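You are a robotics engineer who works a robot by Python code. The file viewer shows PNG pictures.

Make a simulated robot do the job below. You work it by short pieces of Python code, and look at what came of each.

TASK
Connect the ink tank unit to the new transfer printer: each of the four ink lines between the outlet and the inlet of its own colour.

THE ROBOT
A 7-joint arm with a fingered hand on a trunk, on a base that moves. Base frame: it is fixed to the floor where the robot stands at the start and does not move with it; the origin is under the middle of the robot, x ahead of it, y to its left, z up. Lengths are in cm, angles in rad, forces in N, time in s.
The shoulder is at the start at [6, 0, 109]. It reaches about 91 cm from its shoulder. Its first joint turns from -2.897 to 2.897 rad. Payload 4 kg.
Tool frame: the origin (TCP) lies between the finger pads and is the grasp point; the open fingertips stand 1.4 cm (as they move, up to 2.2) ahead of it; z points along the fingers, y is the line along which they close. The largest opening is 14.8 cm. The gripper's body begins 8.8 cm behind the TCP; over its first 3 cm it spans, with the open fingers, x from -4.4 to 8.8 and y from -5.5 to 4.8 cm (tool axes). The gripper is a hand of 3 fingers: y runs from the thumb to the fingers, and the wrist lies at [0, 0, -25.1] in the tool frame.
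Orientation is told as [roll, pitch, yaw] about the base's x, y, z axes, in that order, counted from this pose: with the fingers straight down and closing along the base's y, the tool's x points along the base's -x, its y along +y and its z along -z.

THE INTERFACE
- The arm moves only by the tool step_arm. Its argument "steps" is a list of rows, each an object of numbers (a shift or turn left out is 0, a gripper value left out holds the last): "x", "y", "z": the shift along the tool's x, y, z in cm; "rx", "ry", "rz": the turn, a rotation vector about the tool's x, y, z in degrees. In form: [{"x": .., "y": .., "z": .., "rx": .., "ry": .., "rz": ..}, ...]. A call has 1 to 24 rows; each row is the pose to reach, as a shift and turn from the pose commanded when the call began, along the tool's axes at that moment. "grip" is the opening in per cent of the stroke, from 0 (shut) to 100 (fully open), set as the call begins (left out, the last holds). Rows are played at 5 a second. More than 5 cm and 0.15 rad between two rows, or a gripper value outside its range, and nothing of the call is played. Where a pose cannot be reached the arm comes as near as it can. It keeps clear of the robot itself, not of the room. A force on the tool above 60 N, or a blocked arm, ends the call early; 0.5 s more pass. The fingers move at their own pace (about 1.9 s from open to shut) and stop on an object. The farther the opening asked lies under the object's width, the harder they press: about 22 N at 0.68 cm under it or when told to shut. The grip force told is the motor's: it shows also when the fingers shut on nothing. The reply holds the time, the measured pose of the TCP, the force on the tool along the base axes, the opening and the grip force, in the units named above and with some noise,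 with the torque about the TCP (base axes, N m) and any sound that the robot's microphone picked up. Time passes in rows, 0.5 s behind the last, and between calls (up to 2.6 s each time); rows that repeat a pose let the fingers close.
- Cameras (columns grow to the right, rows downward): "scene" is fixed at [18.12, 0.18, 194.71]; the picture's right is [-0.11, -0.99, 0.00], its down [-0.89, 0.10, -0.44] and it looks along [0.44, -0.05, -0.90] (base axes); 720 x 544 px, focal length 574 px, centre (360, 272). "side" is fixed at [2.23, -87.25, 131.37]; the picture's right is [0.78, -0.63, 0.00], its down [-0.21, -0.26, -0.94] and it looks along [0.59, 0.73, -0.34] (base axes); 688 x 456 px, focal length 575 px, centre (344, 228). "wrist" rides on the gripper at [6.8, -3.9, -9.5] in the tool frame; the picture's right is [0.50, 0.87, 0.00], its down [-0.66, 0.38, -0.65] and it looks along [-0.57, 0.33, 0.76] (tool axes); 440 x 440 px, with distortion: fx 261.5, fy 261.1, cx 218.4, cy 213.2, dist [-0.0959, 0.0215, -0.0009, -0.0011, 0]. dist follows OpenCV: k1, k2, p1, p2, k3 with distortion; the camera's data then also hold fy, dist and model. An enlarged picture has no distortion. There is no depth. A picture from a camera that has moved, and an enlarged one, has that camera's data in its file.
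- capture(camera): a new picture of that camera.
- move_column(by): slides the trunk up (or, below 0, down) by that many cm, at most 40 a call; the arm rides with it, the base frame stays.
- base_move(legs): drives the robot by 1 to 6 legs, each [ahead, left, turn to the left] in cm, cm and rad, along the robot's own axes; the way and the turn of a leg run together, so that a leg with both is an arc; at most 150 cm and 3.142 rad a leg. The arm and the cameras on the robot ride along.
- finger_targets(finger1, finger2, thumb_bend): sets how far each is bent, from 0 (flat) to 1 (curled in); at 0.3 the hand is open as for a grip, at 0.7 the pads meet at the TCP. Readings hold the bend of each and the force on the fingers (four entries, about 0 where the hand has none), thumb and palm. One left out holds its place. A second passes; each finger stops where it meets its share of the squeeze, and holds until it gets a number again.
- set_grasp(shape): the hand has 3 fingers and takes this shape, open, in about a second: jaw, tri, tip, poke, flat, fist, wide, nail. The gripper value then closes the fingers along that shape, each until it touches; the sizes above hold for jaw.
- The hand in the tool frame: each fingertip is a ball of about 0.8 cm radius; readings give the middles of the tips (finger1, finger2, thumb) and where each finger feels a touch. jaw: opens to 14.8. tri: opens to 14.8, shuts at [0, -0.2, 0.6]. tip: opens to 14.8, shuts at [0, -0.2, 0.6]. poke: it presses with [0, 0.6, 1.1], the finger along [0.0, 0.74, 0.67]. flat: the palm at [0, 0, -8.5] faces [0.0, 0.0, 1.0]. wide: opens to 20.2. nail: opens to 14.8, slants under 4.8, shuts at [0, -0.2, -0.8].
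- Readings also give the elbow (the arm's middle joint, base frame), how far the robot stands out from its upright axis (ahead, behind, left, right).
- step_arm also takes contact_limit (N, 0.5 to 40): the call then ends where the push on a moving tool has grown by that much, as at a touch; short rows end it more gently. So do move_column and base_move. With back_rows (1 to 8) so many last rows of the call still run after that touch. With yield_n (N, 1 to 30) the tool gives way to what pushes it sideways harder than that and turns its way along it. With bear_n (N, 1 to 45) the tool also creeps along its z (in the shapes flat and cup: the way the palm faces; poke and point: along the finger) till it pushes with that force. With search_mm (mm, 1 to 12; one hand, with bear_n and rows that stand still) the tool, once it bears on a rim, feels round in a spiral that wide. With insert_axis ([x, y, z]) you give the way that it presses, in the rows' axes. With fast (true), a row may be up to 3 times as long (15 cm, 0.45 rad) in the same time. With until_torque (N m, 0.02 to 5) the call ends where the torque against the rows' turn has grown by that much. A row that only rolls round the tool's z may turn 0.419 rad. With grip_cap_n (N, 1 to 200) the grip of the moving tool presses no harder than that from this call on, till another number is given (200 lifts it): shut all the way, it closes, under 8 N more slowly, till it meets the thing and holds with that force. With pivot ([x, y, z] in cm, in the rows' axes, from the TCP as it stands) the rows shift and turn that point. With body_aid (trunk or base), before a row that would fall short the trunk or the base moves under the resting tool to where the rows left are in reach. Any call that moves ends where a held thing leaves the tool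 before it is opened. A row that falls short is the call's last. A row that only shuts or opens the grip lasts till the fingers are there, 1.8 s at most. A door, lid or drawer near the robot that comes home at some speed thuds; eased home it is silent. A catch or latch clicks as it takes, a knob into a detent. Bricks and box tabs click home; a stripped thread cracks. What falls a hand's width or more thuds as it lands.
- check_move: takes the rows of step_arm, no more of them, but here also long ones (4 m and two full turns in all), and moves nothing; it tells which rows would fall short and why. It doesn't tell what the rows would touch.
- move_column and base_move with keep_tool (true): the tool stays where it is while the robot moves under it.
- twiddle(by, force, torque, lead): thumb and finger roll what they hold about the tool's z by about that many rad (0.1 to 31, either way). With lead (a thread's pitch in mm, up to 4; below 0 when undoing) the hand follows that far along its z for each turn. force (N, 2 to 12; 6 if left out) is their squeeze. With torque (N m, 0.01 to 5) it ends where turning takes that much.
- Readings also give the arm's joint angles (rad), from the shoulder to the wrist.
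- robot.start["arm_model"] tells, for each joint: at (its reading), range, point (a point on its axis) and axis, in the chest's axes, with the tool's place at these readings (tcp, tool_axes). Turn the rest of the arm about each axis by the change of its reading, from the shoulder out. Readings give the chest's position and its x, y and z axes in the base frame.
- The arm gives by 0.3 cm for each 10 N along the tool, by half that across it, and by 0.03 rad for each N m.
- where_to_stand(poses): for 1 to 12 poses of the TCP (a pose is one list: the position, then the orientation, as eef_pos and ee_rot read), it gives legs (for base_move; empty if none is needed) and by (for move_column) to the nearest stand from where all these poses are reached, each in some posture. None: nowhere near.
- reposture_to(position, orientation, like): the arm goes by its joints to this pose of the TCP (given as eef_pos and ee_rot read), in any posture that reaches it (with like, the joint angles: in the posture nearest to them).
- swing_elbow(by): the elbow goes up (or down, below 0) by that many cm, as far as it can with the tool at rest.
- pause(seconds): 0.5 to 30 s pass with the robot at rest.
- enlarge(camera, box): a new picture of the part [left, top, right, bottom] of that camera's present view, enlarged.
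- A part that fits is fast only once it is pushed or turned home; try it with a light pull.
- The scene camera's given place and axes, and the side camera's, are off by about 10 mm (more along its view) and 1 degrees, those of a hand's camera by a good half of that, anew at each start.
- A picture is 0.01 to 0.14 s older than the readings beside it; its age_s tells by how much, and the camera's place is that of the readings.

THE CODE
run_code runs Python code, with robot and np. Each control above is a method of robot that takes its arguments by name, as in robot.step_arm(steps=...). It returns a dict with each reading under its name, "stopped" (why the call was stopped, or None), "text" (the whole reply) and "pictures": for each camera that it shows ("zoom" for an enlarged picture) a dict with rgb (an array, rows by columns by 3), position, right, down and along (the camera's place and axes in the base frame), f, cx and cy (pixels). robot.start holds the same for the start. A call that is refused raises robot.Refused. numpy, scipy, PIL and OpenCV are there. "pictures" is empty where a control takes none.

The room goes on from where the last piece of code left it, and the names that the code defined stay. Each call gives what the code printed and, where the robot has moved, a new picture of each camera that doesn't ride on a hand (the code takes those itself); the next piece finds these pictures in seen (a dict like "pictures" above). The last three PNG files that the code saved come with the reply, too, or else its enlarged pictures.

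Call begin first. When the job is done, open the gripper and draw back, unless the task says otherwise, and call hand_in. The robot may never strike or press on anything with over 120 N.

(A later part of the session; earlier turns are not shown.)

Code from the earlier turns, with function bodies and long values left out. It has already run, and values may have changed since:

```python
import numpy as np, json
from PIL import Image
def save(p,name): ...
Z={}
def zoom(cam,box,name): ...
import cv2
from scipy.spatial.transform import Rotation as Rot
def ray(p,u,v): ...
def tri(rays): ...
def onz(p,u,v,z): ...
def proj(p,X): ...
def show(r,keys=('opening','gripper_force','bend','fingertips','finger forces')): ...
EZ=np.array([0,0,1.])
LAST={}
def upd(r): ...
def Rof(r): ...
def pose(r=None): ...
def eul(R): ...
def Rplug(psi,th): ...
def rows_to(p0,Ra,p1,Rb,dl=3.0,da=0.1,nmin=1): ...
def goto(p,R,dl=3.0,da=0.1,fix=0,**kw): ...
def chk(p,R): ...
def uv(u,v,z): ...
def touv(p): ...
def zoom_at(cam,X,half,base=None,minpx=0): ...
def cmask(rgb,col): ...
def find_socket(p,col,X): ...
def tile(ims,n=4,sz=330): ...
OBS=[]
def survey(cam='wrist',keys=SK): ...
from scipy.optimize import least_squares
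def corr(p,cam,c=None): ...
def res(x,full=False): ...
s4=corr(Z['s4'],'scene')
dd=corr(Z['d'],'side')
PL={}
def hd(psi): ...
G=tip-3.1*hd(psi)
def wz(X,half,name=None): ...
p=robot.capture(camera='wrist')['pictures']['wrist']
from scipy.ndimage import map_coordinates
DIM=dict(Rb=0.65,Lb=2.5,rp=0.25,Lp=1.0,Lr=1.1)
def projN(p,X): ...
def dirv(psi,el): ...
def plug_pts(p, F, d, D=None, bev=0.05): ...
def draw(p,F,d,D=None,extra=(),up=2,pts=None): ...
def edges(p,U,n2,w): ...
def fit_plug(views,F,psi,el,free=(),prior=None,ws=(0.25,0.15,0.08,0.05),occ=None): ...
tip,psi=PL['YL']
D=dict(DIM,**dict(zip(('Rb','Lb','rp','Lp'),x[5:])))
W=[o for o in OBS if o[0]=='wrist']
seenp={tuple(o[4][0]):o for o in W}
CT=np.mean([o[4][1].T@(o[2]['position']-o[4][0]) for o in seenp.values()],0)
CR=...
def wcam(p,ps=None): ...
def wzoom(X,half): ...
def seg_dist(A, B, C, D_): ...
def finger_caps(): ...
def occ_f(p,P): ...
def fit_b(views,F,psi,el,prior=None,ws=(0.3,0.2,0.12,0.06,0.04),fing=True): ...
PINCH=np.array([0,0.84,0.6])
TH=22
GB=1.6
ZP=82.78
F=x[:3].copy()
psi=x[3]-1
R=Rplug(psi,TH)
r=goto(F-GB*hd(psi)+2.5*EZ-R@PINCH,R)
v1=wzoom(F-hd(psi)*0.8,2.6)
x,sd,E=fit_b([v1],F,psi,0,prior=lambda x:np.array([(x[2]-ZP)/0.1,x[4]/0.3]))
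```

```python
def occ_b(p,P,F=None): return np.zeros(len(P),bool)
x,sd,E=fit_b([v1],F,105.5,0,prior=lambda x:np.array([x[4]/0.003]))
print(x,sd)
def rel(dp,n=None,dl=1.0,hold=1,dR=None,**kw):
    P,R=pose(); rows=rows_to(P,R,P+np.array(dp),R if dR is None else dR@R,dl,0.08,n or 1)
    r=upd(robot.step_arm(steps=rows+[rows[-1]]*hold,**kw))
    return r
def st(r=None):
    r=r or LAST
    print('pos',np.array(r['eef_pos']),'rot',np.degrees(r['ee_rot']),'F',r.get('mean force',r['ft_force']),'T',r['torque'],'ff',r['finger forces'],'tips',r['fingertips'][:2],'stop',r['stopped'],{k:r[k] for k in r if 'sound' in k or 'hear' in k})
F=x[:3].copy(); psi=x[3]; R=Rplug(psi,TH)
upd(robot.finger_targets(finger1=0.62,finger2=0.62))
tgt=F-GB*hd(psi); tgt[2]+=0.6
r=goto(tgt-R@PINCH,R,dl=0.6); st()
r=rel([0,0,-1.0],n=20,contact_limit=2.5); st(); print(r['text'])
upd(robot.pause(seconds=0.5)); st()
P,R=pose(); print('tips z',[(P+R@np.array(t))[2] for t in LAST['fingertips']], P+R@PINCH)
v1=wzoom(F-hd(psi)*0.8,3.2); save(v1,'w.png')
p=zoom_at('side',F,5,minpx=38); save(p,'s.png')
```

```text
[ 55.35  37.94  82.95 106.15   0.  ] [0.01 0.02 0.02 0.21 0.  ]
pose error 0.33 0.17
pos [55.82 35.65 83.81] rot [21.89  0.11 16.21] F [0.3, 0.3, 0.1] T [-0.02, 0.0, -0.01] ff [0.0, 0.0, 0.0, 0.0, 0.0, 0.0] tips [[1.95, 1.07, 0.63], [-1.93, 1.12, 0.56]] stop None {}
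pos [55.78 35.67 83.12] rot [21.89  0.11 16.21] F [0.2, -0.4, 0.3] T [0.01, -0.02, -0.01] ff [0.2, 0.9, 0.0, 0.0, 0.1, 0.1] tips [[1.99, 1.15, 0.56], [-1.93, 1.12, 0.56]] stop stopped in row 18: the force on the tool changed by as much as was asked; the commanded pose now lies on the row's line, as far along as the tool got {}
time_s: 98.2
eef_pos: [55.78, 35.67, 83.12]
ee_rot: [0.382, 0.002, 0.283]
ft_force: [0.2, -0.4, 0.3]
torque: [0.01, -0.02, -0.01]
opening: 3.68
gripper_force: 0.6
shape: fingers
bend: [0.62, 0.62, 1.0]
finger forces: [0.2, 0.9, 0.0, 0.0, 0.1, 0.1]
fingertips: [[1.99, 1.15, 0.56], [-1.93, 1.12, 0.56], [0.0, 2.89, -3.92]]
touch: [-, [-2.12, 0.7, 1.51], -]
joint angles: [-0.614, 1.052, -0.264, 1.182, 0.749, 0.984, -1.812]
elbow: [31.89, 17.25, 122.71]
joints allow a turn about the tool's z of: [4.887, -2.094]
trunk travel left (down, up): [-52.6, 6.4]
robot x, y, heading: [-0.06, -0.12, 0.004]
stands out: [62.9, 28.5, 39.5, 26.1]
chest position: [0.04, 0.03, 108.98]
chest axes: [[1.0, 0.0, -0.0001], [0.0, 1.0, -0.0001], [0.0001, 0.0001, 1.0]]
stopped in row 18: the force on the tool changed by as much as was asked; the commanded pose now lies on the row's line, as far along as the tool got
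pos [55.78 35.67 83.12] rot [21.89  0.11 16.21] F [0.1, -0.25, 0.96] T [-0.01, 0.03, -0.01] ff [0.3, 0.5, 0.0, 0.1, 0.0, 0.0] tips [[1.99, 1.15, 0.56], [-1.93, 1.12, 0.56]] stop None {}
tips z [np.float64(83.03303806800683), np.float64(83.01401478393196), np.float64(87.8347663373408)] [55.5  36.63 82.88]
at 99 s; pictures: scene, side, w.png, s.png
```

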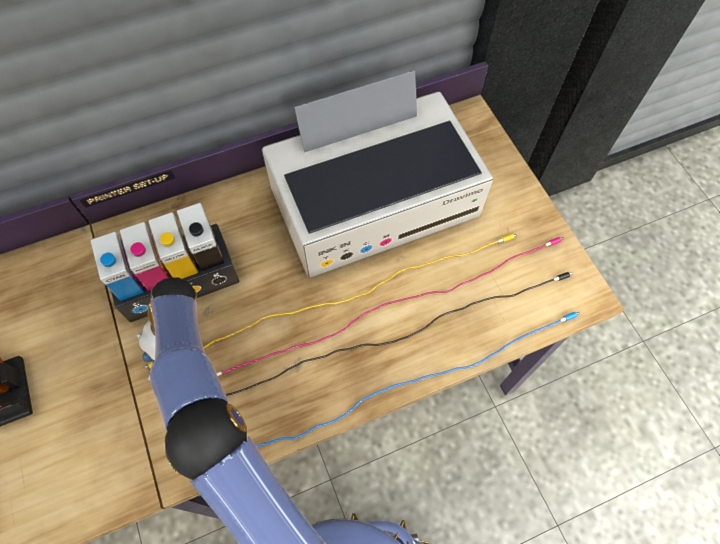

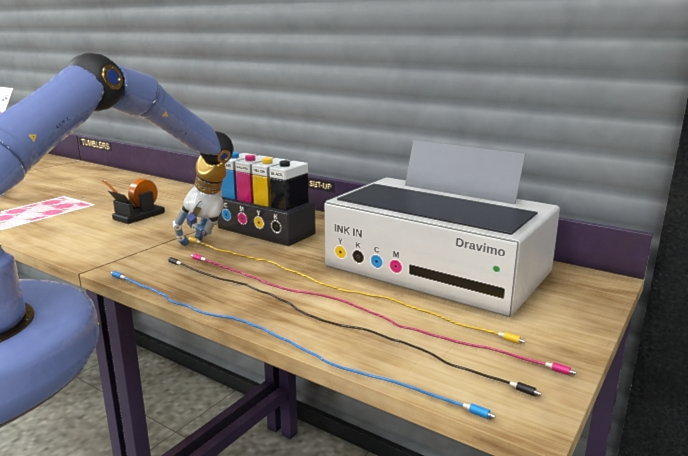

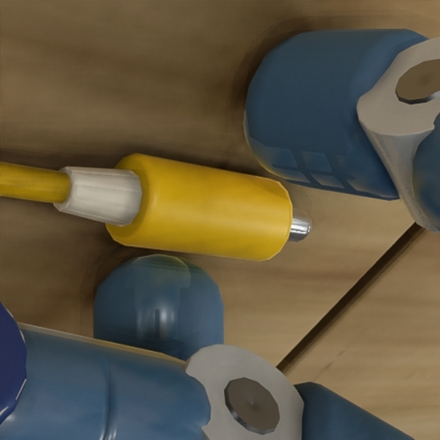

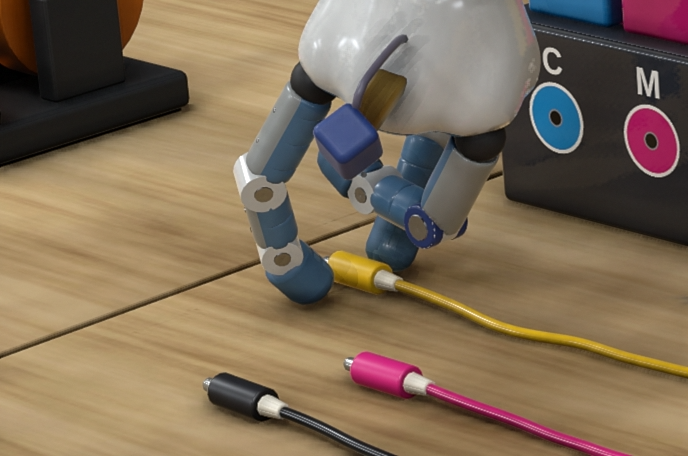

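```python
def intool(x):
    P,R=pose(); F=R.T@(x[:3]-P); d=R.T@dirv(*x[3:5]); return F,d
x,sd,E=fit_b([v1],F,psi,0,prior=lambda x:np.array([x[4]/0.003])); Ft,dt=intool(x); print(x,Ft,dt,Ft-GB*dt)
rel([0,0,0.1]); st()
r=upd(robot.finger_targets(finger1=0.72,finger2=0.72)); st()
r=upd(robot.pause(seconds=1)); print(r['text'])
v1=wzoom(F-hd(psi)*0.8,3.2)
x,sd,E=fit_b([v1],x[:3],x[3],0); Ft,dt=intool(x); print(x,sd,Ft,dt,Ft-GB*dt)
Image.fromarray(draw(v1,x[:3],dirv(*x[3:5]),pts=E[0])).save('t.png')
p=zoom_at('side',F,5,minpx=38); save(p,'s.png')
```

```text
[ 55.26  38.01  82.82 106.52   0.  ] [-0.15  2.11  1.17] [0.01 0.93 0.37] [-0.16  0.63  0.57]
pos [55.84 35.52 83.25] rot [21.89  0.11 16.21] F [-0.6, 0.2, -0.3] T [-0.02, 0.02, -0.01] ff [0.0, 0.1, 0.0, 0.0, 0.0, 0.0] tips [[1.99, 1.15, 0.56], [-1.99, 1.1, 0.6]] stop None {}
pos [55.76 35.75 83.63] rot [22.17 -0.34 16.16] F [0.41, 0.83, 3.69] T [0.08, -0.07, -0.02] ff [4.2, 8.6, 0.0, 0.0, 0.0, 0.0] tips [[0.99, 0.46, 0.69], [-1.27, 0.65, 0.93]] stop None {}
time_s: 101.5
eef_pos: [55.73, 35.74, 83.63]
ee_rot: [0.387, -0.006, 0.283]
ft_force: [0.7, 1.8, 7.3]
mean force: [0.25, 1.53, 6.46]
torque: [0.09, -0.01, 0.05]
opening: 3.97
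gripper_force: 7.4
shape: fingers
bend: [0.68, 0.65, 1.0]
finger forces: [5.9, 8.4, 0.0, 0.1, 0.0, 0.0]
fingertips: [[0.99, 0.46, 0.69], [-1.27, 0.65, 0.93], [-0.02, 2.7, -4.13]]
touch: [[0.51, 0.26, 0.91], [-1.14, 0.45, 1.25], -]
joint angles: [-0.613, 1.044, -0.262, 1.19, 0.75, 0.981, -1.817]
elbow: [32.14, 17.19, 123.05]
trunk travel left (down, up): [-52.6, 6.4]
robot x, y, heading: [-0.06, -0.12, 0.004]
stands out: [62.7, 28.5, 38.9, 26.1]
chest position: [-0.0, 0.02, 108.98]
chest axes: [[1.0, 0.0, 0.0003], [0.0, 1.0, 0.0], [-0.0003, 0.0, 1.0]]
[ 55.21  37.91  82.76 111.95  -2.47] [0.07 0.05 0.07 1.95 1.75] [-0.1   1.73  1.65] [0.1  0.9  0.41] [-0.26  0.28  0.98]
at 101 s; pictures: scene, side, t.png, s.png
```

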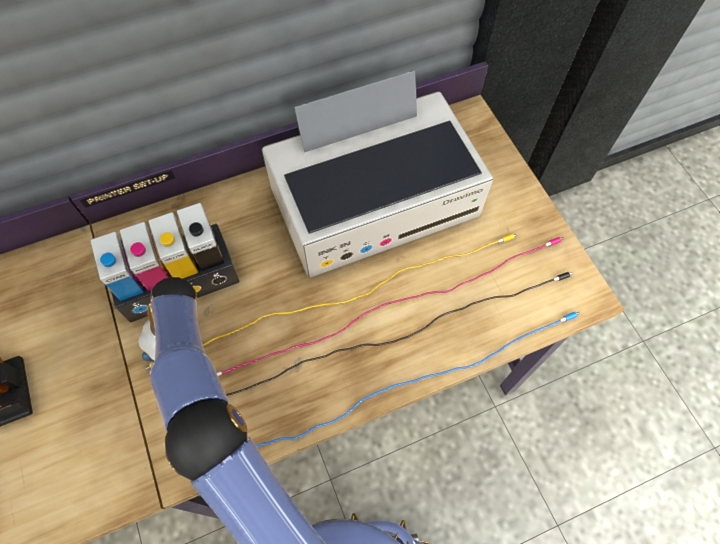

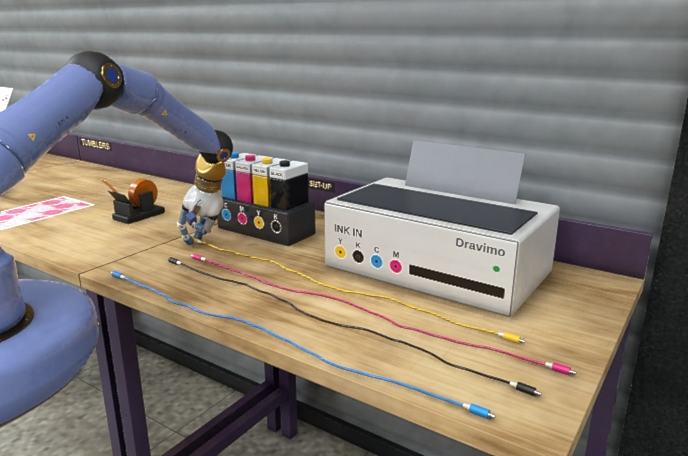

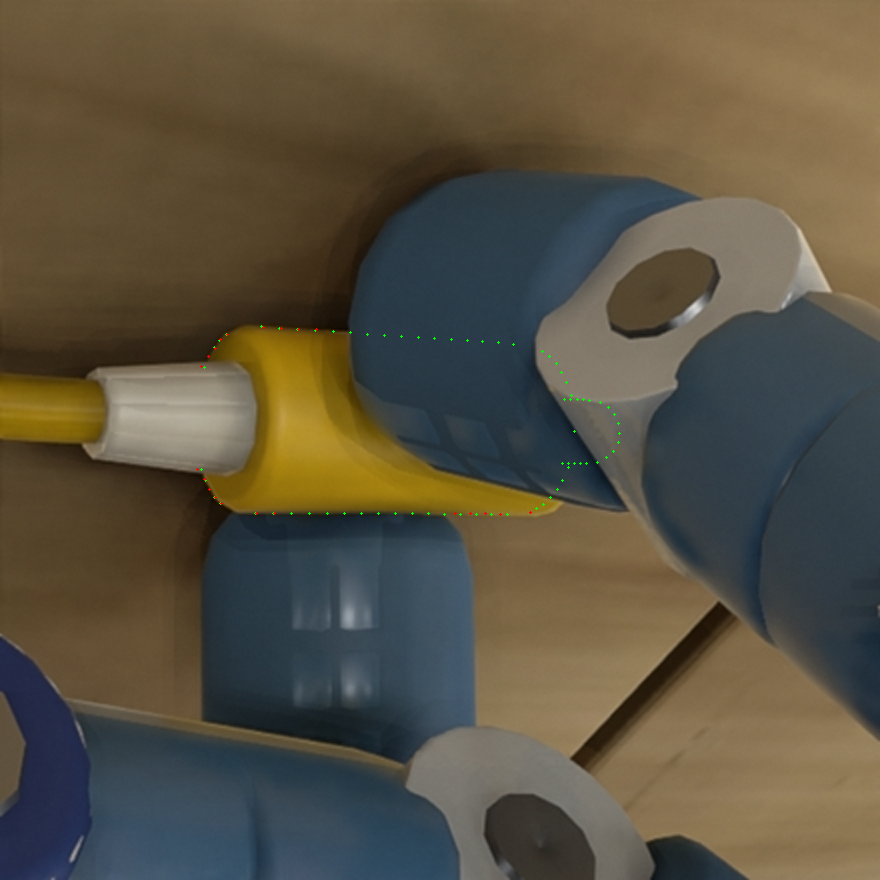

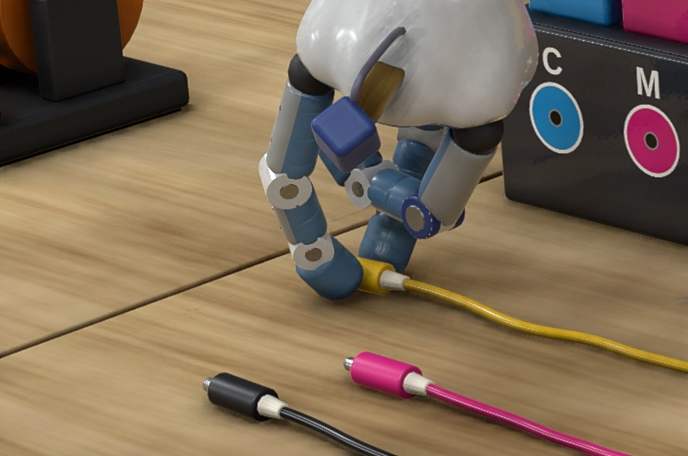

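```python
rel([0,0,1.0],n=5); st()
rel([0,0,2.5],n=5); st(); upd(robot.pause(seconds=1)); st(); print(LAST.get('touch'))
P,R=pose(); F=P+R@Ft
v1=wzoom(F-hd(psi)*0.8,3.2)
x,sd,E=fit_b([v1],F,psi,0); Ft,dt=intool(x); print(x,sd,Ft,dt,Ft-GB*dt)
Image.fromarray(draw(v1,x[:3],dirv(*x[3:5]),pts=E[0])).save('t.png')
p=zoom_at('side',F,5,minpx=38); save(p,'s.png')
```

```text
pos [55.73 35.72 84.29] rot [22.   -0.17 16.16] F [0.5, 0.0, 2.4] T [0.02, 0.01, 0.01] ff [1.7, 2.6, 0.0, 0.0, 0.1, 0.1] tips [[0.51, 0.34, 0.58], [-0.8, 0.21, 0.68]] stop None {}
pos [55.91 35.59 84.73] rot [22.   -0.06 16.16] F [1.0, -0.2, 0.7] T [-0.02, 0.02, 0.0] ff [0.0, 0.0, 0.0, 0.1, 0.0, 0.1] tips [[0.47, 0.14, 0.49], [-0.61, -0.17, 0.69]] stop stopped in row 3: the held thing left the tool; the commanded pose is now the measured one {}
pos [55.91 35.59 84.74] rot [22.   -0.17 16.16] F [-0.11, -0.03, -0.06] T [0.02, 0.02, -0.02] ff [0.0, 0.1, 0.1, 0.0, 0.0, 0.0] tips [[0.47, 0.14, 0.49], [-0.61, -0.17, 0.69]] stop None {}
None
code13:13: RuntimeWarning: invalid value encountered in sqrt
  c=D['Rb']/dist; n=a*c+s*b*np.sqrt(1-c*c)
Traceback (most recent call last):
  File "code17", line 6, in <module>
    x,sd,E=fit_b([v1],F,psi,0); Ft,dt=intool(x); print(x,sd,Ft,dt,Ft-GB*dt)
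           ~~~~~^^^^^^^^^^^^^^
  File "code14", line 34, in fit_b
    return fit_plug(views,F,psi,el,prior=prior,ws=ws,occ=occ)
  File "code13", line 61, in fit_plug
    so=least_squares(f,x,loss='cauchy',x_scale=np.r_[.1,.1,.1,2,2,[.05]*len(free)]); x=so.x
ValueError: array must not contain infs or NaNs
at 105 s; pictures: scene, side, 224_zoom.png
```

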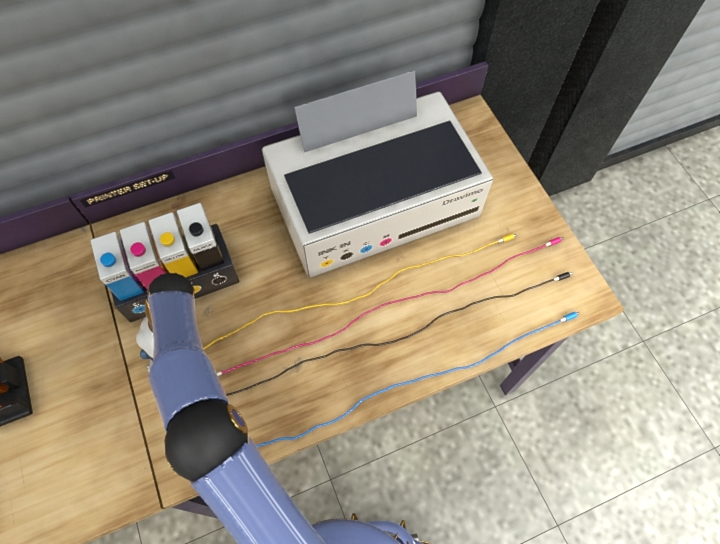

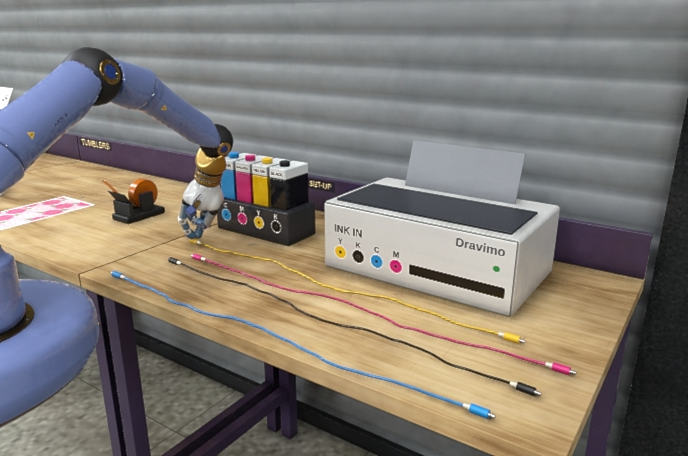

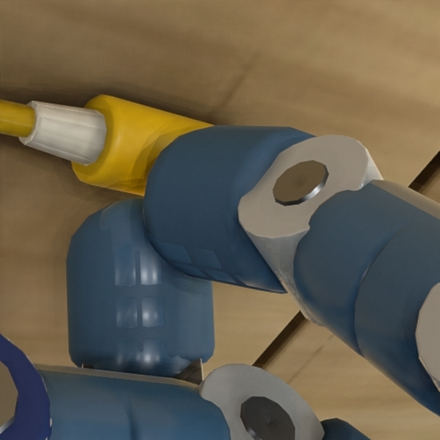

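```python
upd(robot.finger_targets(finger1=0.6,finger2=0.6))
F=np.array([55.3,37.9,82.8]); psi=108
flat=lambda x:np.array([x[4]/0.003])
v1=wzoom(F-hd(psi)*0.8,3.2)
x,sd,E=fit_b([v1],F,psi,0,prior=flat); print(x,sd)
Image.fromarray(draw(v1,x[:3],dirv(*x[3:5]),pts=E[0])).save('t.png')
P,R=pose()
save(wzoom(P+R@np.array([0,1.8,-3.8]),2.2),'w.png')
```

```text
[ 55.29  37.52  82.8  104.9    0.  ] [0.01 0.02 0.02 0.23 0.  ]
at 106 s; pictures: scene, side, t.png, w.png
```

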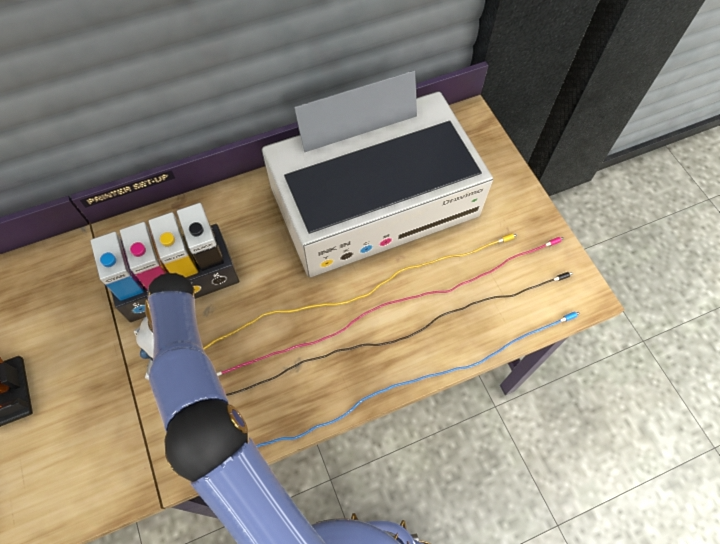

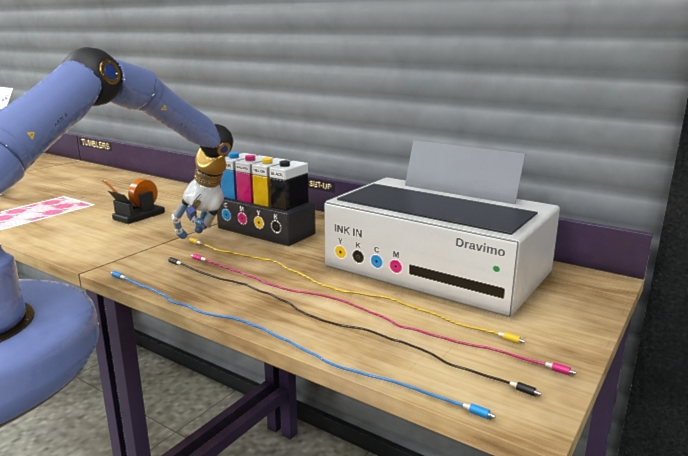

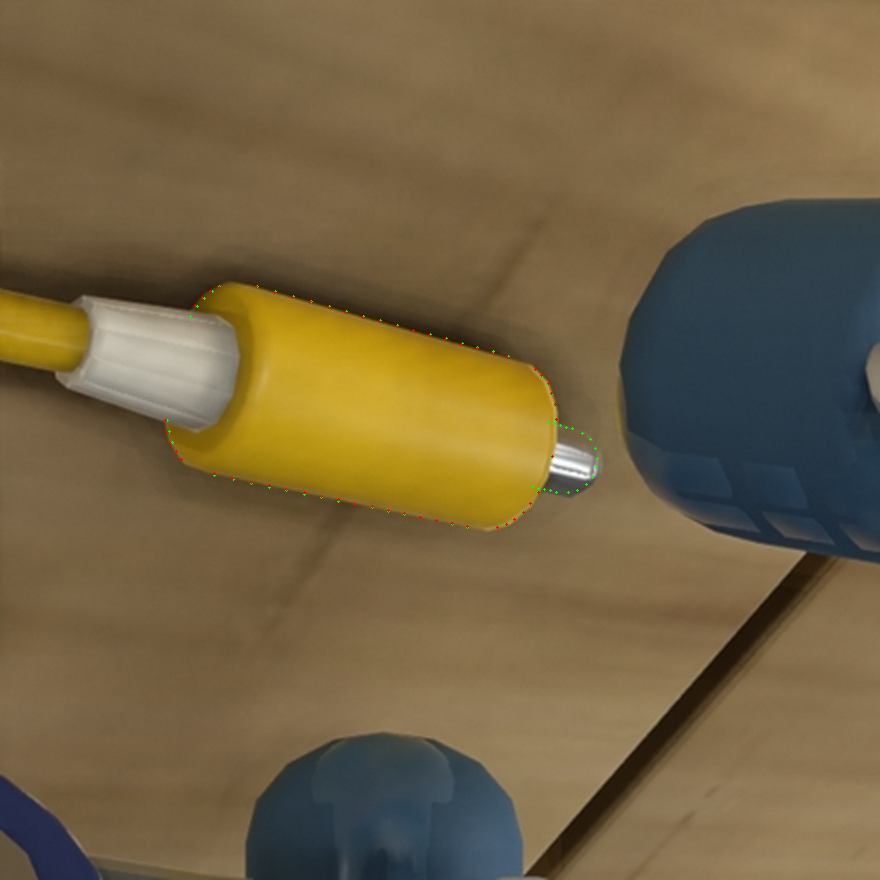

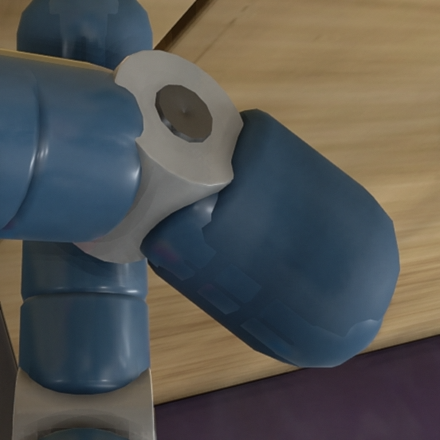

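```python
def st(r=None):
    r=r or LAST
    print('pos',np.array(r['eef_pos']),'F',r.get('mean force',r['ft_force']),'b',r['bend'],'ff',r['finger forces'][:3],'tips',r['fingertips'][:2],'touch',r.get('touch'),('STOP '+r['stopped']) if r['stopped'] else '',[l for l in r['text'].split('\n') if 'sound' in l or 'hear' in l or 'click' in l] or '')
F=x[:3].copy(); psi=x[3]; R=Rplug(psi,TH); PINCH=np.array([0,0.72,0.6])
upd(robot.finger_targets(finger1=0.635,finger2=0.635))
tgt=F-1.5*hd(psi); tgt[2]+=0.6
r=goto(tgt-R@PINCH,R,dl=0.5); st()
r=rel([0,0,-1.0],n=20,contact_limit=2.5); st()
upd(robot.pause(seconds=0.5)); st()
v1=wzoom(F-hd(psi)*0.8,3.2)
x,sd,E=fit_b([v1],F,psi,0,prior=flat); Ft,dt=intool(x); print(x,Ft,dt,Ft-1.5*dt)
for b in (0.645,0.655,0.665,0.675,0.685):
    upd(robot.finger_targets(finger1=b,finger2=b)); st()
```

```text
pos [55.78 35.35 83.69] F [0.0, 0.5, -0.9] b [0.63, 0.63, 0.99] ff [0.0, 0.1, 0.0] tips [[1.71, 1.07, 0.66], [-1.83, 1.01, 0.63]] touch None  
pos [55.91 35.22 83.1 ] F [-0.4, 0.1, 0.8] b [0.63, 0.63, 1.0] ff [0.4, 0.4, 0.1] tips [[1.89, 1.09, 0.6], [-1.74, 1.1, 0.5]] touch [[1.97, 0.59, 1.52], [-1.89, 0.67, 1.56], None] STOP stopped in row 14: the force on the tool changed by as much as was asked; the commanded pose now lies on the row's line, as far along as the tool got 
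pos [55.86 35.15 83.4 ] F [0.24, -0.5, 1.67] b [0.63, 0.63, 1.0] ff [2.3, 0.0, 0.0] tips [[1.77, 1.0, 0.64], [-1.79, 1.0, 0.59]] touch [[1.97, 0.57, 1.6], None, None]  
[ 55.21  37.48  83.02 105.69   0.  ] [0.02 2.1  1.26] [0.01 0.93 0.37] [0.01 0.71 0.7 ]
pos [55.84 35.16 83.36] F [0.19, 0.47, 1.52] b [0.64, 0.65, 1.0] ff [0.8, 0.0, 0.1] tips [[1.65, 1.0, 0.59], [-1.63, 0.91, 0.54]] touch [[1.67, 0.48, 1.51], None, None]  
pos [55.85 35.15 83.37] F [-0.49, 0.17, 1.8] b [0.65, 0.65, 0.99] ff [0.1, 1.4, 0.0] tips [[1.69, 0.85, 0.5], [-1.46, 0.89, 0.64]] touch [None, [-1.47, 0.36, 1.5], None]  
pos [55.85 35.12 83.42] F [0.44, 0.1, 2.95] b [0.66, 0.65, 1.0] ff [2.0, 0.0, 0.0] tips [[1.13, 0.95, 0.62], [-1.47, 0.76, 0.56]] touch [[1.31, 0.44, 1.48], None, None]  
pos [55.86 35.13 83.38] F [0.09, 0.99, 3.66] b [0.67, 0.66, 1.0] ff [2.4, 3.8, 0.1] tips [[1.05, 0.86, 0.47], [-1.38, 0.8, 0.49]] touch [[0.46, 0.75, 0.52], [-0.97, 0.66, 0.97], None]  
pos [55.98 35.21 83.41] F [0.67, 0.34, 4.55] b [0.65, 0.68, 1.0] ff [3.5, 1.6, 0.0] tips [[1.38, 0.84, 0.64], [-0.87, 0.63, 0.62]] touch [[1.21, 0.57, 1.34], [-0.36, 0.55, 0.93], None]
at 119 s; pictures: scene, side, 237_zoom.png
```

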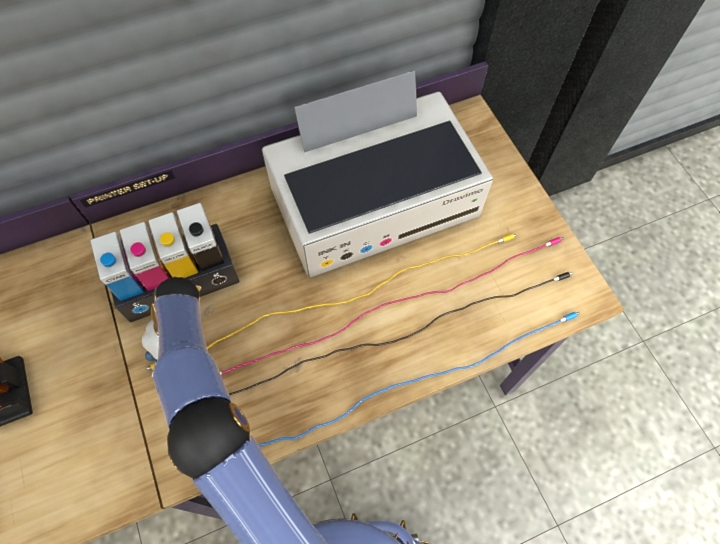

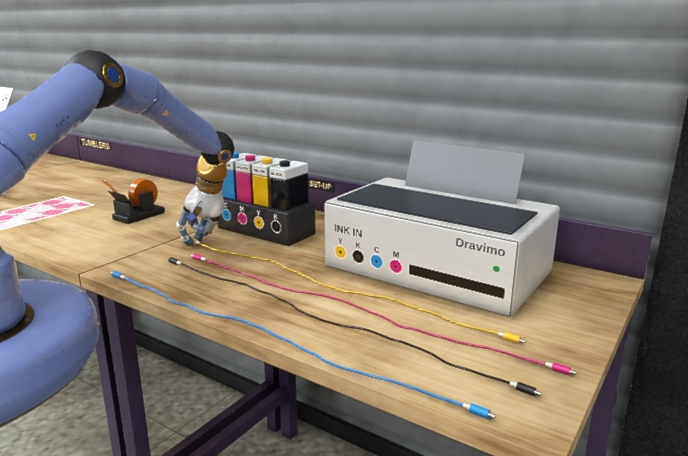

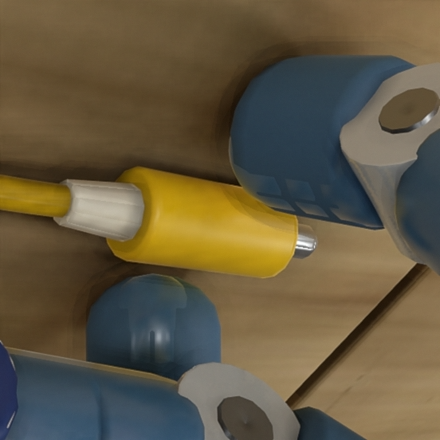

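```python
ims=[]
for i in range(6):
    ims.append(zoom_at('side',F,3,minpx=30)['rgb'][100:360,200:500])
    rel([0,0,0.2],n=2); st()
ims.append(wzoom(F-hd(psi)*0.8,3.2)['rgb'])
Image.fromarray(tile(ims)).save('t.png')
```

```text
pos [55.84 35.29 83.64] F [0.0, -0.8, 0.2] b [0.65, 0.66, 1.0] ff [4.6, 4.3, 0.0] tips [[0.94, 1.34, 0.93], [-1.25, 1.25, 0.64]] touch [[0.39, 1.37, 0.91], [-0.74, 1.3, 1.06], None] STOP stopped in row 3: the held thing left the tool; the commanded pose is now the measured one 
pos [55.75 35.32 83.74] F [0.8, -0.5, -0.1] b [0.68, 0.71, 1.0] ff [1.8, 2.2, 0.0] tips [[0.53, 1.3, 0.69], [-0.81, -0.36, 0.4]] touch [[0.23, 0.9, 1.05], [-0.38, -0.17, 1.26], None]  
pos [55.82 35.31 84.04] F [0.4, 0.5, 0.9] b [0.68, 0.68, 1.0] ff [0.0, 1.6, 0.0] tips [[0.3, 1.29, 0.7], [-0.86, 0.76, 0.61]] touch [None, [-0.41, 1.17, 1.12], None]  
pos [55.81 35.24 84.14] F [0.6, -0.3, 0.8] b [0.69, 0.68, 1.0] ff [0.1, 0.0, 0.1] tips [[0.32, 1.12, 0.6], [-1.02, 0.52, 0.58]] touch None  
pos [55.75 35.24 84.35] F [0.2, 1.1, 0.0] b [0.69, 0.68, 1.0] ff [0.0, 0.0, 0.0] tips [[0.31, 1.22, 0.51], [-1.02, 0.52, 0.58]] touch None  
pos [55.69 35.31 84.65] F [0.4, -0.1, 0.3] b [0.69, 0.68, 1.0] ff [0.0, 0.0, 0.0] tips [[0.31, 1.16, 0.58], [-1.02, 0.52, 0.58]] touch None
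at 127 s; pictures: scene, side, t.png
```

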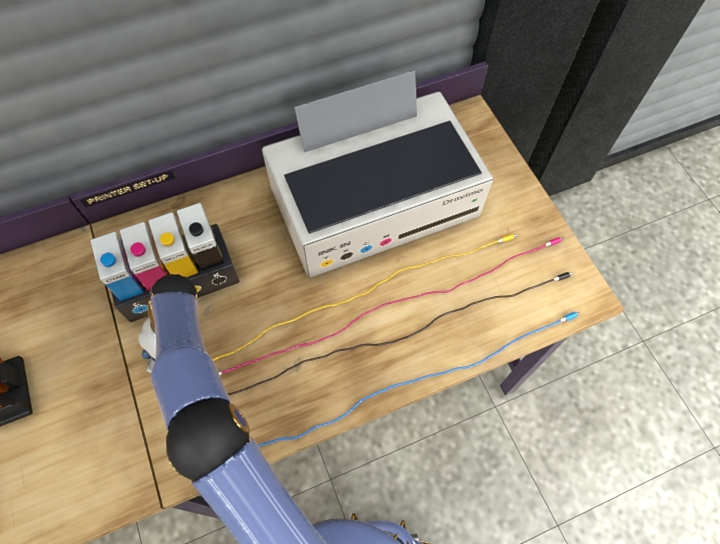

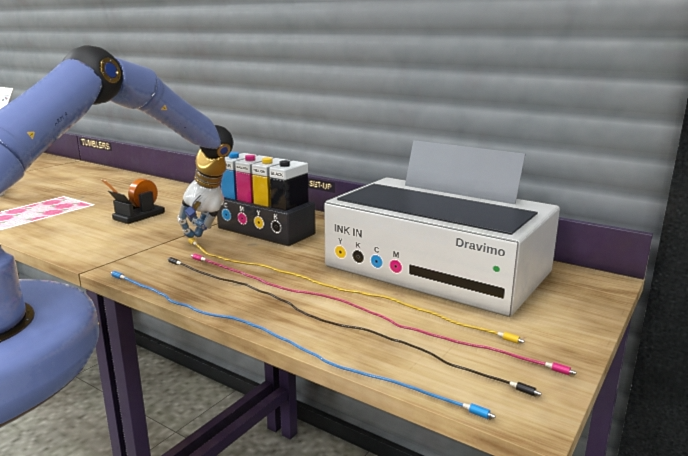

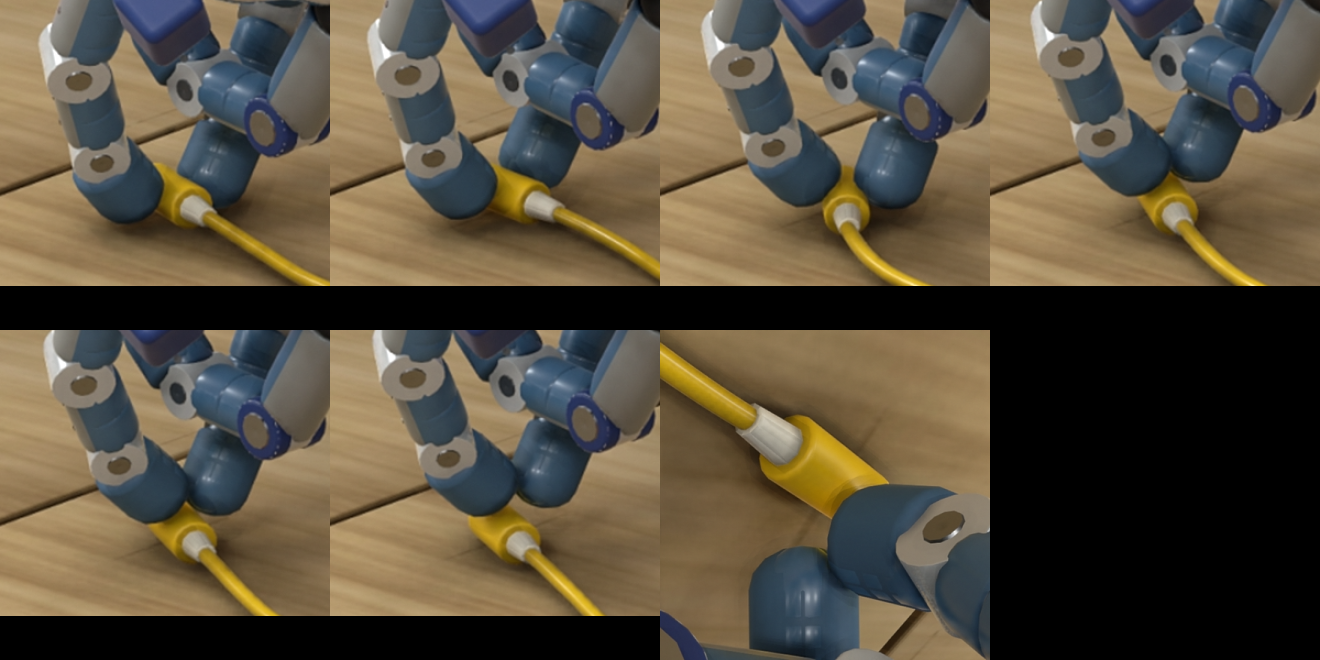

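```python
def Rx_(psi,th,roll=0):
    # pin toward tool -x, hand leaning back by th
    psi,th=np.radians(psi),np.radians(th)
    d=np.array([np.cos(psi),np.sin(psi),0]); z=np.sin(th)*d-np.cos(th)*EZ; x=-(np.cos(th)*d+np.sin(th)*EZ)
    return Rot.from_rotvec(d*np.radians(roll)).as_matrix()@np.column_stack([x,np.cross(z,x),z])
def pmask(rgb,col):
    hsv=cv2.cvtColor(cv2.GaussianBlur(rgb,(0,0),1),cv2.COLOR_RGB2HSV).astype(int); h,s,v=hsv[...,0],hsv[...,1],hsv[...,2]
    if col=='Y': return (h>=18)&(h<=32)&(s>165)&(v>70)
    if col=='M': return (h>=158)&(h<=178)&(s>110)&(v>60)
    if col=='C': return (h>=95)&(h<=107)&(s>165)&(v>110)
    if col=='K': return (v<75)&(s<90)
def coarse(p,col,C0,psi0,z=82.75):
    sc=p['f']/((C0-p['position'])@p['along']); m=pmask(p['rgb'],col).astype(np.uint8); k=int(0.8*sc)|1
    m=cv2.morphologyEx(m,cv2.MORPH_CLOSE,cv2.getStructuringElement(cv2.MORPH_ELLIPSE,(int(0.3*sc)|1,)*2))
    m=cv2.morphologyEx(m,cv2.MORPH_OPEN,cv2.getStructuringElement(cv2.MORPH_ELLIPSE,(k,k)))
    n,lab,stt,cen=cv2.connectedComponentsWithStats(m); c0=projN(p,C0)[0]
    cand=[i for i in range(1,n) if 1.2<stt[i,4]/sc**2<6]
    i=min(cand,key=lambda i:np.linalg.norm(cen[i]-c0)); vs,us=np.nonzero(lab==i)
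    C=onz(p,cen[i][0]+.5,cen[i][1]+.5,z); best=None; M=(lab==i)
    t=np.linspace(0,2*np.pi,16,endpoint=False)
    for ps in psi0+np.arange(-60,61,3):
        d=hd(ps); b=np.cross(EZ,d); ring=0.65*(np.cos(t)[:,None]*b+np.sin(t)[:,None]*EZ)
        U=projN(p,np.vstack([C+1.25*d+ring,C-1.25*d+ring])); im=np.zeros(M.shape,np.uint8); cv2.fillConvexPoly(im,cv2.convexHull(U.astype(np.int32)),1)
        s=(im.astype(bool)&M).sum()/(im.astype(bool)|M).sum()
        if best is None or s>best[0]: best=(s,ps)
    return C+1.26*hd(best[1]),best[1],best[0]
def locate(col,C0,psi0,half=3.5,fing=False):
    v=wzoom(C0,half); F,psi,s=coarse(v,col,C0,psi0)
    v=wzoom(F-0.9*hd(psi),2.6)
    x,sd,E=fit_b([v],F,psi,0,prior=lambda x:np.array([x[4]/0.003]),fing=fing,ws=(0.2,0.12,0.06,0.04))
    print('plug',col,x,'iou',round(s,2),'sd',sd); Image.fromarray(draw(v,x[:3],dirv(*x[3:5]),pts=E[0],up=1)).save('loc.png')
    return x
upd(robot.finger_targets(finger1=0.6,finger2=0.6))
rel([0,0,5],dl=1.5)
upd(robot.set_grasp(shape='jaw')) if False else None
upd(robot.step_arm(steps=[{}]*4,grip=28)); st()
C0=np.array([55.3,36.3,82.75]); goto(C0+5*EZ,Rx_(85,0)); upd(robot.pause(seconds=0.5)); print(LAST['shape'],LAST['joint angles'])
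save(robot.capture(camera='wrist')['pictures']['wrist'],'w.png')
x=locate('Y',C0,85)
```

```text
pos [55.89 35.39 89.54] F [0.0, -0.09, -0.05] b [0.59, 0.59, 0.59] ff [0.1, 0.0, 0.0] tips [[2.58, 1.46, 0.62], [-2.49, 1.38, 0.63]] touch None  
jaw [-0.745, 1.016, -0.232, 1.026, 0.223, 1.117, -2.531]
plug Y [55.23 37.42 82.88 84.98  0.  ] iou 0.86 sd [0.01 0.02 0.03 0.24 0.  ]
at 134 s; pictures: scene, side, w.png, loc.png
```

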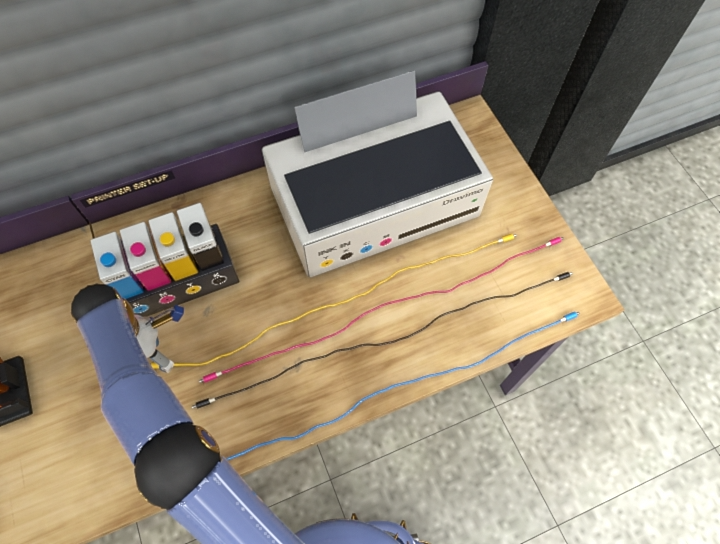

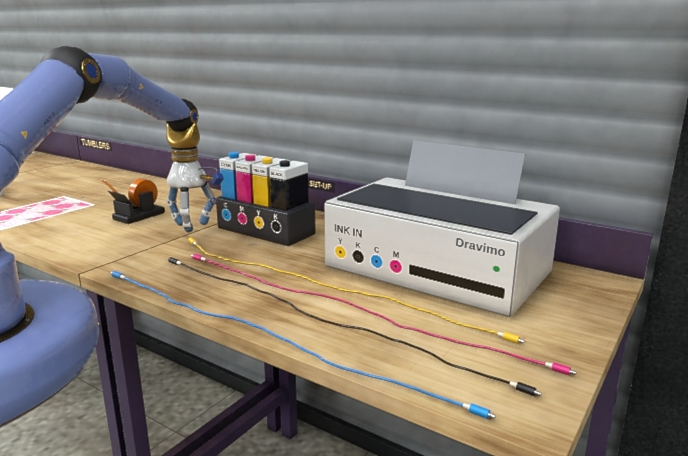

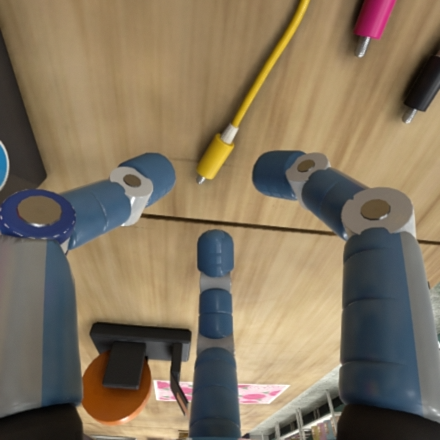

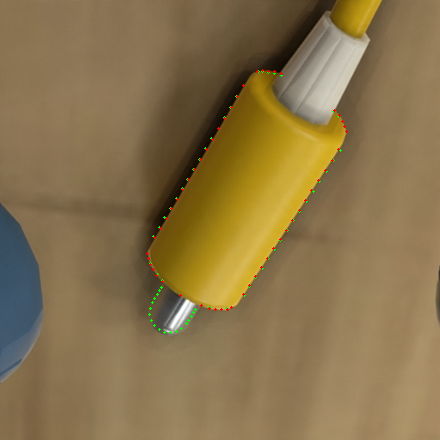

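```python
def st(r=None):
    r=r or LAST
    print('pos',np.array(r['eef_pos']),'F',r.get('mean force',r['ft_force']),'b',r['bend'],'ff',r['finger forces'][:5],'tips',r['fingertips'],'touch',r.get('touch'),('STOP '+r['stopped']) if r['stopped'] else '',[l for l in r['text'].split('\n') if 'sound' in l or 'hear' in l or 'click' in l] or '')
F=x[:3].copy(); psi=x[3]; R=Rx_(psi,0)
upd(robot.finger_targets(finger1=0.70,finger2=0.70,thumb_bend=0.56)); st()
G=F-1.3*hd(psi); G[2]=82.75
goto(G+2.6*EZ-R@np.array([0,-1.5,0]),R,fix=1); st()
goto(G+1.35*EZ-R@np.array([0,-1.5,0]),R,dl=0.4); st()
rel([0,0,-0.8],n=16,contact_limit=2); st()
upd(robot.pause(seconds=0.5)); st()
def views(C,name='t.png',half=3.2):
    a=wzoom(C,half)['rgb']; b=zoom_at('side',C,3,minpx=38)['rgb'][8:448,124:564]
    Image.fromarray(np.hstack([a,b])).save(name); return np.hstack([a,b])
views(G);
```

```text
pos [55.14 36.21 87.68] F [0.35, 0.12, -0.13] b [0.69, 0.69, 0.56] ff [0.1, 0.0, 0.0, 0.0, 0.0] tips [[0.82, 0.38, 0.62], [-0.78, 0.37, 0.65], [0.06, -3.38, 0.63]] touch None  
pos [53.59 36.25 85.34] F [0.0, -1.2, 0.3] b [0.7, 0.7, 0.56] ff [0.0, 0.1, 0.1, 0.1, 0.0] tips [[0.82, 0.38, 0.62], [-0.69, 0.43, 0.58], [0.06, -3.38, 0.63]] touch None  
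pos [53.72 36.32 83.97] F [0.4, 1.0, -0.9] b [0.7, 0.7, 0.56] ff [0.0, 0.0, 0.0, 0.0, 0.0] tips [[0.82, 0.38, 0.62], [-0.69, 0.43, 0.58], [0.06, -3.38, 0.63]] touch None  
pos [53.61 36.36 83.5 ] F [0.1, 0.0, 0.6] b [0.7, 0.7, 0.56] ff [0.0, 0.0, 0.1, 0.1, 0.0] tips [[0.57, 0.42, 0.55], [-0.69, 0.43, 0.58], [0.06, -3.38, 0.63]] touch None STOP stopped in row 11: the force on the tool changed by as much as was asked; the commanded pose now lies on the row's line, as far along as the tool got 
pos [53.6  36.37 83.5 ] F [-0.31, -0.27, 0.79] b [0.7, 0.7, 0.56] ff [0.1, 1.0, 0.1, 0.1, 0.1] tips [[0.77, 0.38, 0.65], [-0.69, 0.43, 0.58], [0.06, -3.38, 0.63]] touch [None, [-0.31, 0.59, 1.17], None]
at 141 s; pictures: scene, side, t.png
```

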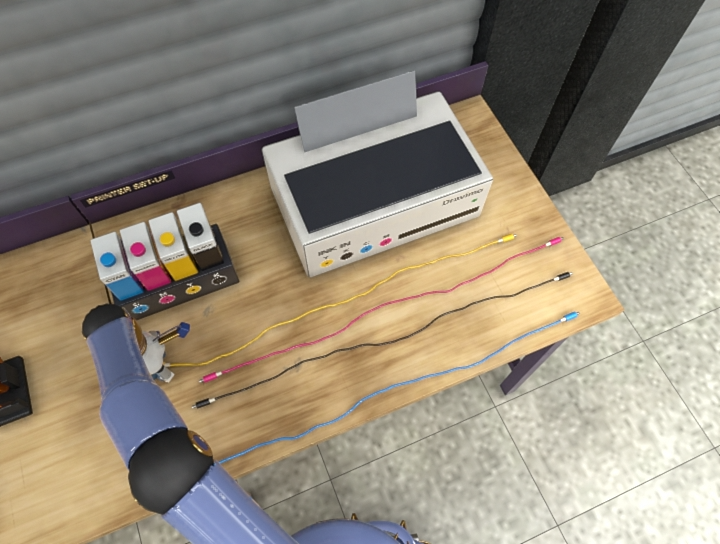

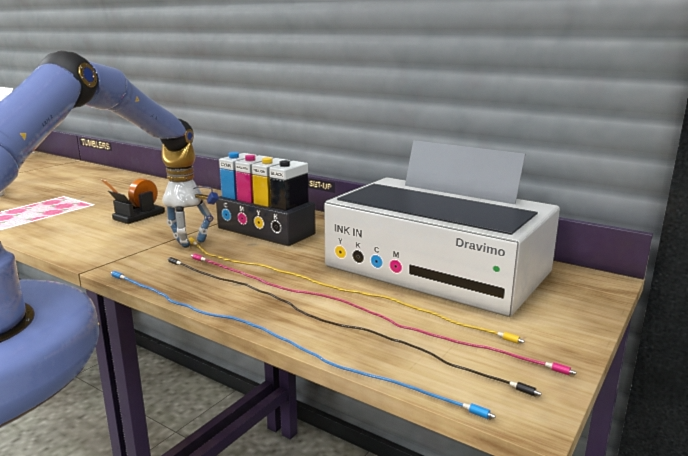

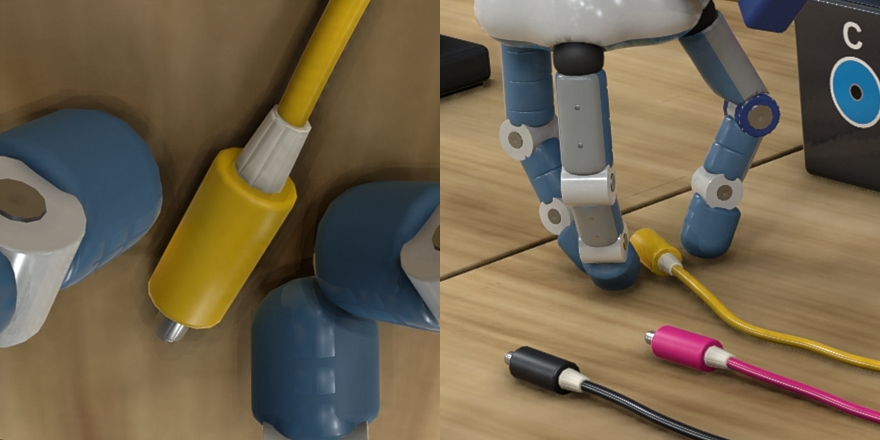

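```python
P,R=pose(); rel(R@np.array([0,-0.4,-0.05]),n=2); st()
for b in (0.62,0.65,0.68,0.70):
    upd(robot.finger_targets(thumb_bend=b)); st()
a=views(G)
rel([0,0,0.3],n=2); st()
rel([0,0,1.0],n=4); st()
b=views(G+1.3*EZ)
Image.fromarray(np.vstack([a,b])).save('t.png')
```

```text
pos [54.05 36.4  83.6 ] F [-0.3, -0.6, -0.7] b [0.7, 0.7, 0.56] ff [0.1, 0.0, 0.0, 0.0, 0.0] tips [[0.77, 0.38, 0.65], [-0.69, 0.43, 0.58], [0.06, -3.38, 0.63]] touch None  
pos [54.05 36.4  83.61] F [-0.13, -0.16, -0.13] b [0.7, 0.7, 0.62] ff [0.0, 0.0, 0.1, 0.0, 0.2] tips [[0.69, 0.41, 0.59], [-0.69, 0.43, 0.58], [-0.04, -2.27, 0.58]] touch None  
pos [54.03 36.4  83.59] F [0.47, -0.2, 1.14] b [0.7, 0.7, 0.63] ff [4.7, 5.2, 0.0, 0.1, 10.3] tips [[0.81, 0.47, 0.62], [-0.69, 0.43, 0.58], [-0.04, -1.77, 0.43]] touch [[0.76, -0.14, 0.79], [-0.59, -0.12, 0.72], [-0.04, -1.28, 0.61]]  
pos [54.17 36.48 83.97] F [0.64, -0.31, 4.48] b [0.69, 0.69, 0.69] ff [3.4, 4.4, 0.0, 0.0, 5.6] tips [[0.67, 0.57, 0.77], [-0.68, 0.62, 0.64], [0.05, -1.68, 1.05]] touch [[0.63, 0.21, 0.98], [-0.65, 0.18, 0.99], [-0.03, -1.19, 0.93]]  
pos [54.16 36.32 83.74] F [0.97, -0.44, 5.67] b [0.69, 0.69, 0.69] ff [11.6, 8.7, 0.1, 0.0, 22.5] tips [[0.69, 0.65, 0.61], [-0.76, 0.64, 0.65], [0.02, -1.2, 0.73]] touch [[0.73, 0.27, 0.91], [-0.77, 0.14, 1.03], [0.03, -0.78, 0.78]]  
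pos [54.   36.41 83.94] F [-0.4, -0.4, 0.3] b [0.69, 0.68, 0.69] ff [11.2, 8.6, 0.0, 0.1, 19.6] tips [[0.67, 0.78, 0.66], [-0.89, 0.81, 0.6], [0.02, -1.2, 0.73]] touch [[0.73, 0.28, 0.85], [-0.77, 0.33, 1.08], [0.01, -0.8, 0.86]]  
pos [54.15 36.3  84.83] F [-0.7, -0.2, 0.3] b [0.69, 0.68, 0.69] ff [11.2, 8.6, 0.0, 0.1, 19.5] tips [[0.67, 0.78, 0.66], [-0.89, 0.81, 0.6], [0.02, -1.2, 0.73]] touch [[0.78, 0.29, 0.87], [-0.87, 0.25, 1.04], [0.07, -0.8, 0.77]]
at 148 s; pictures: scene, side, t.png
```

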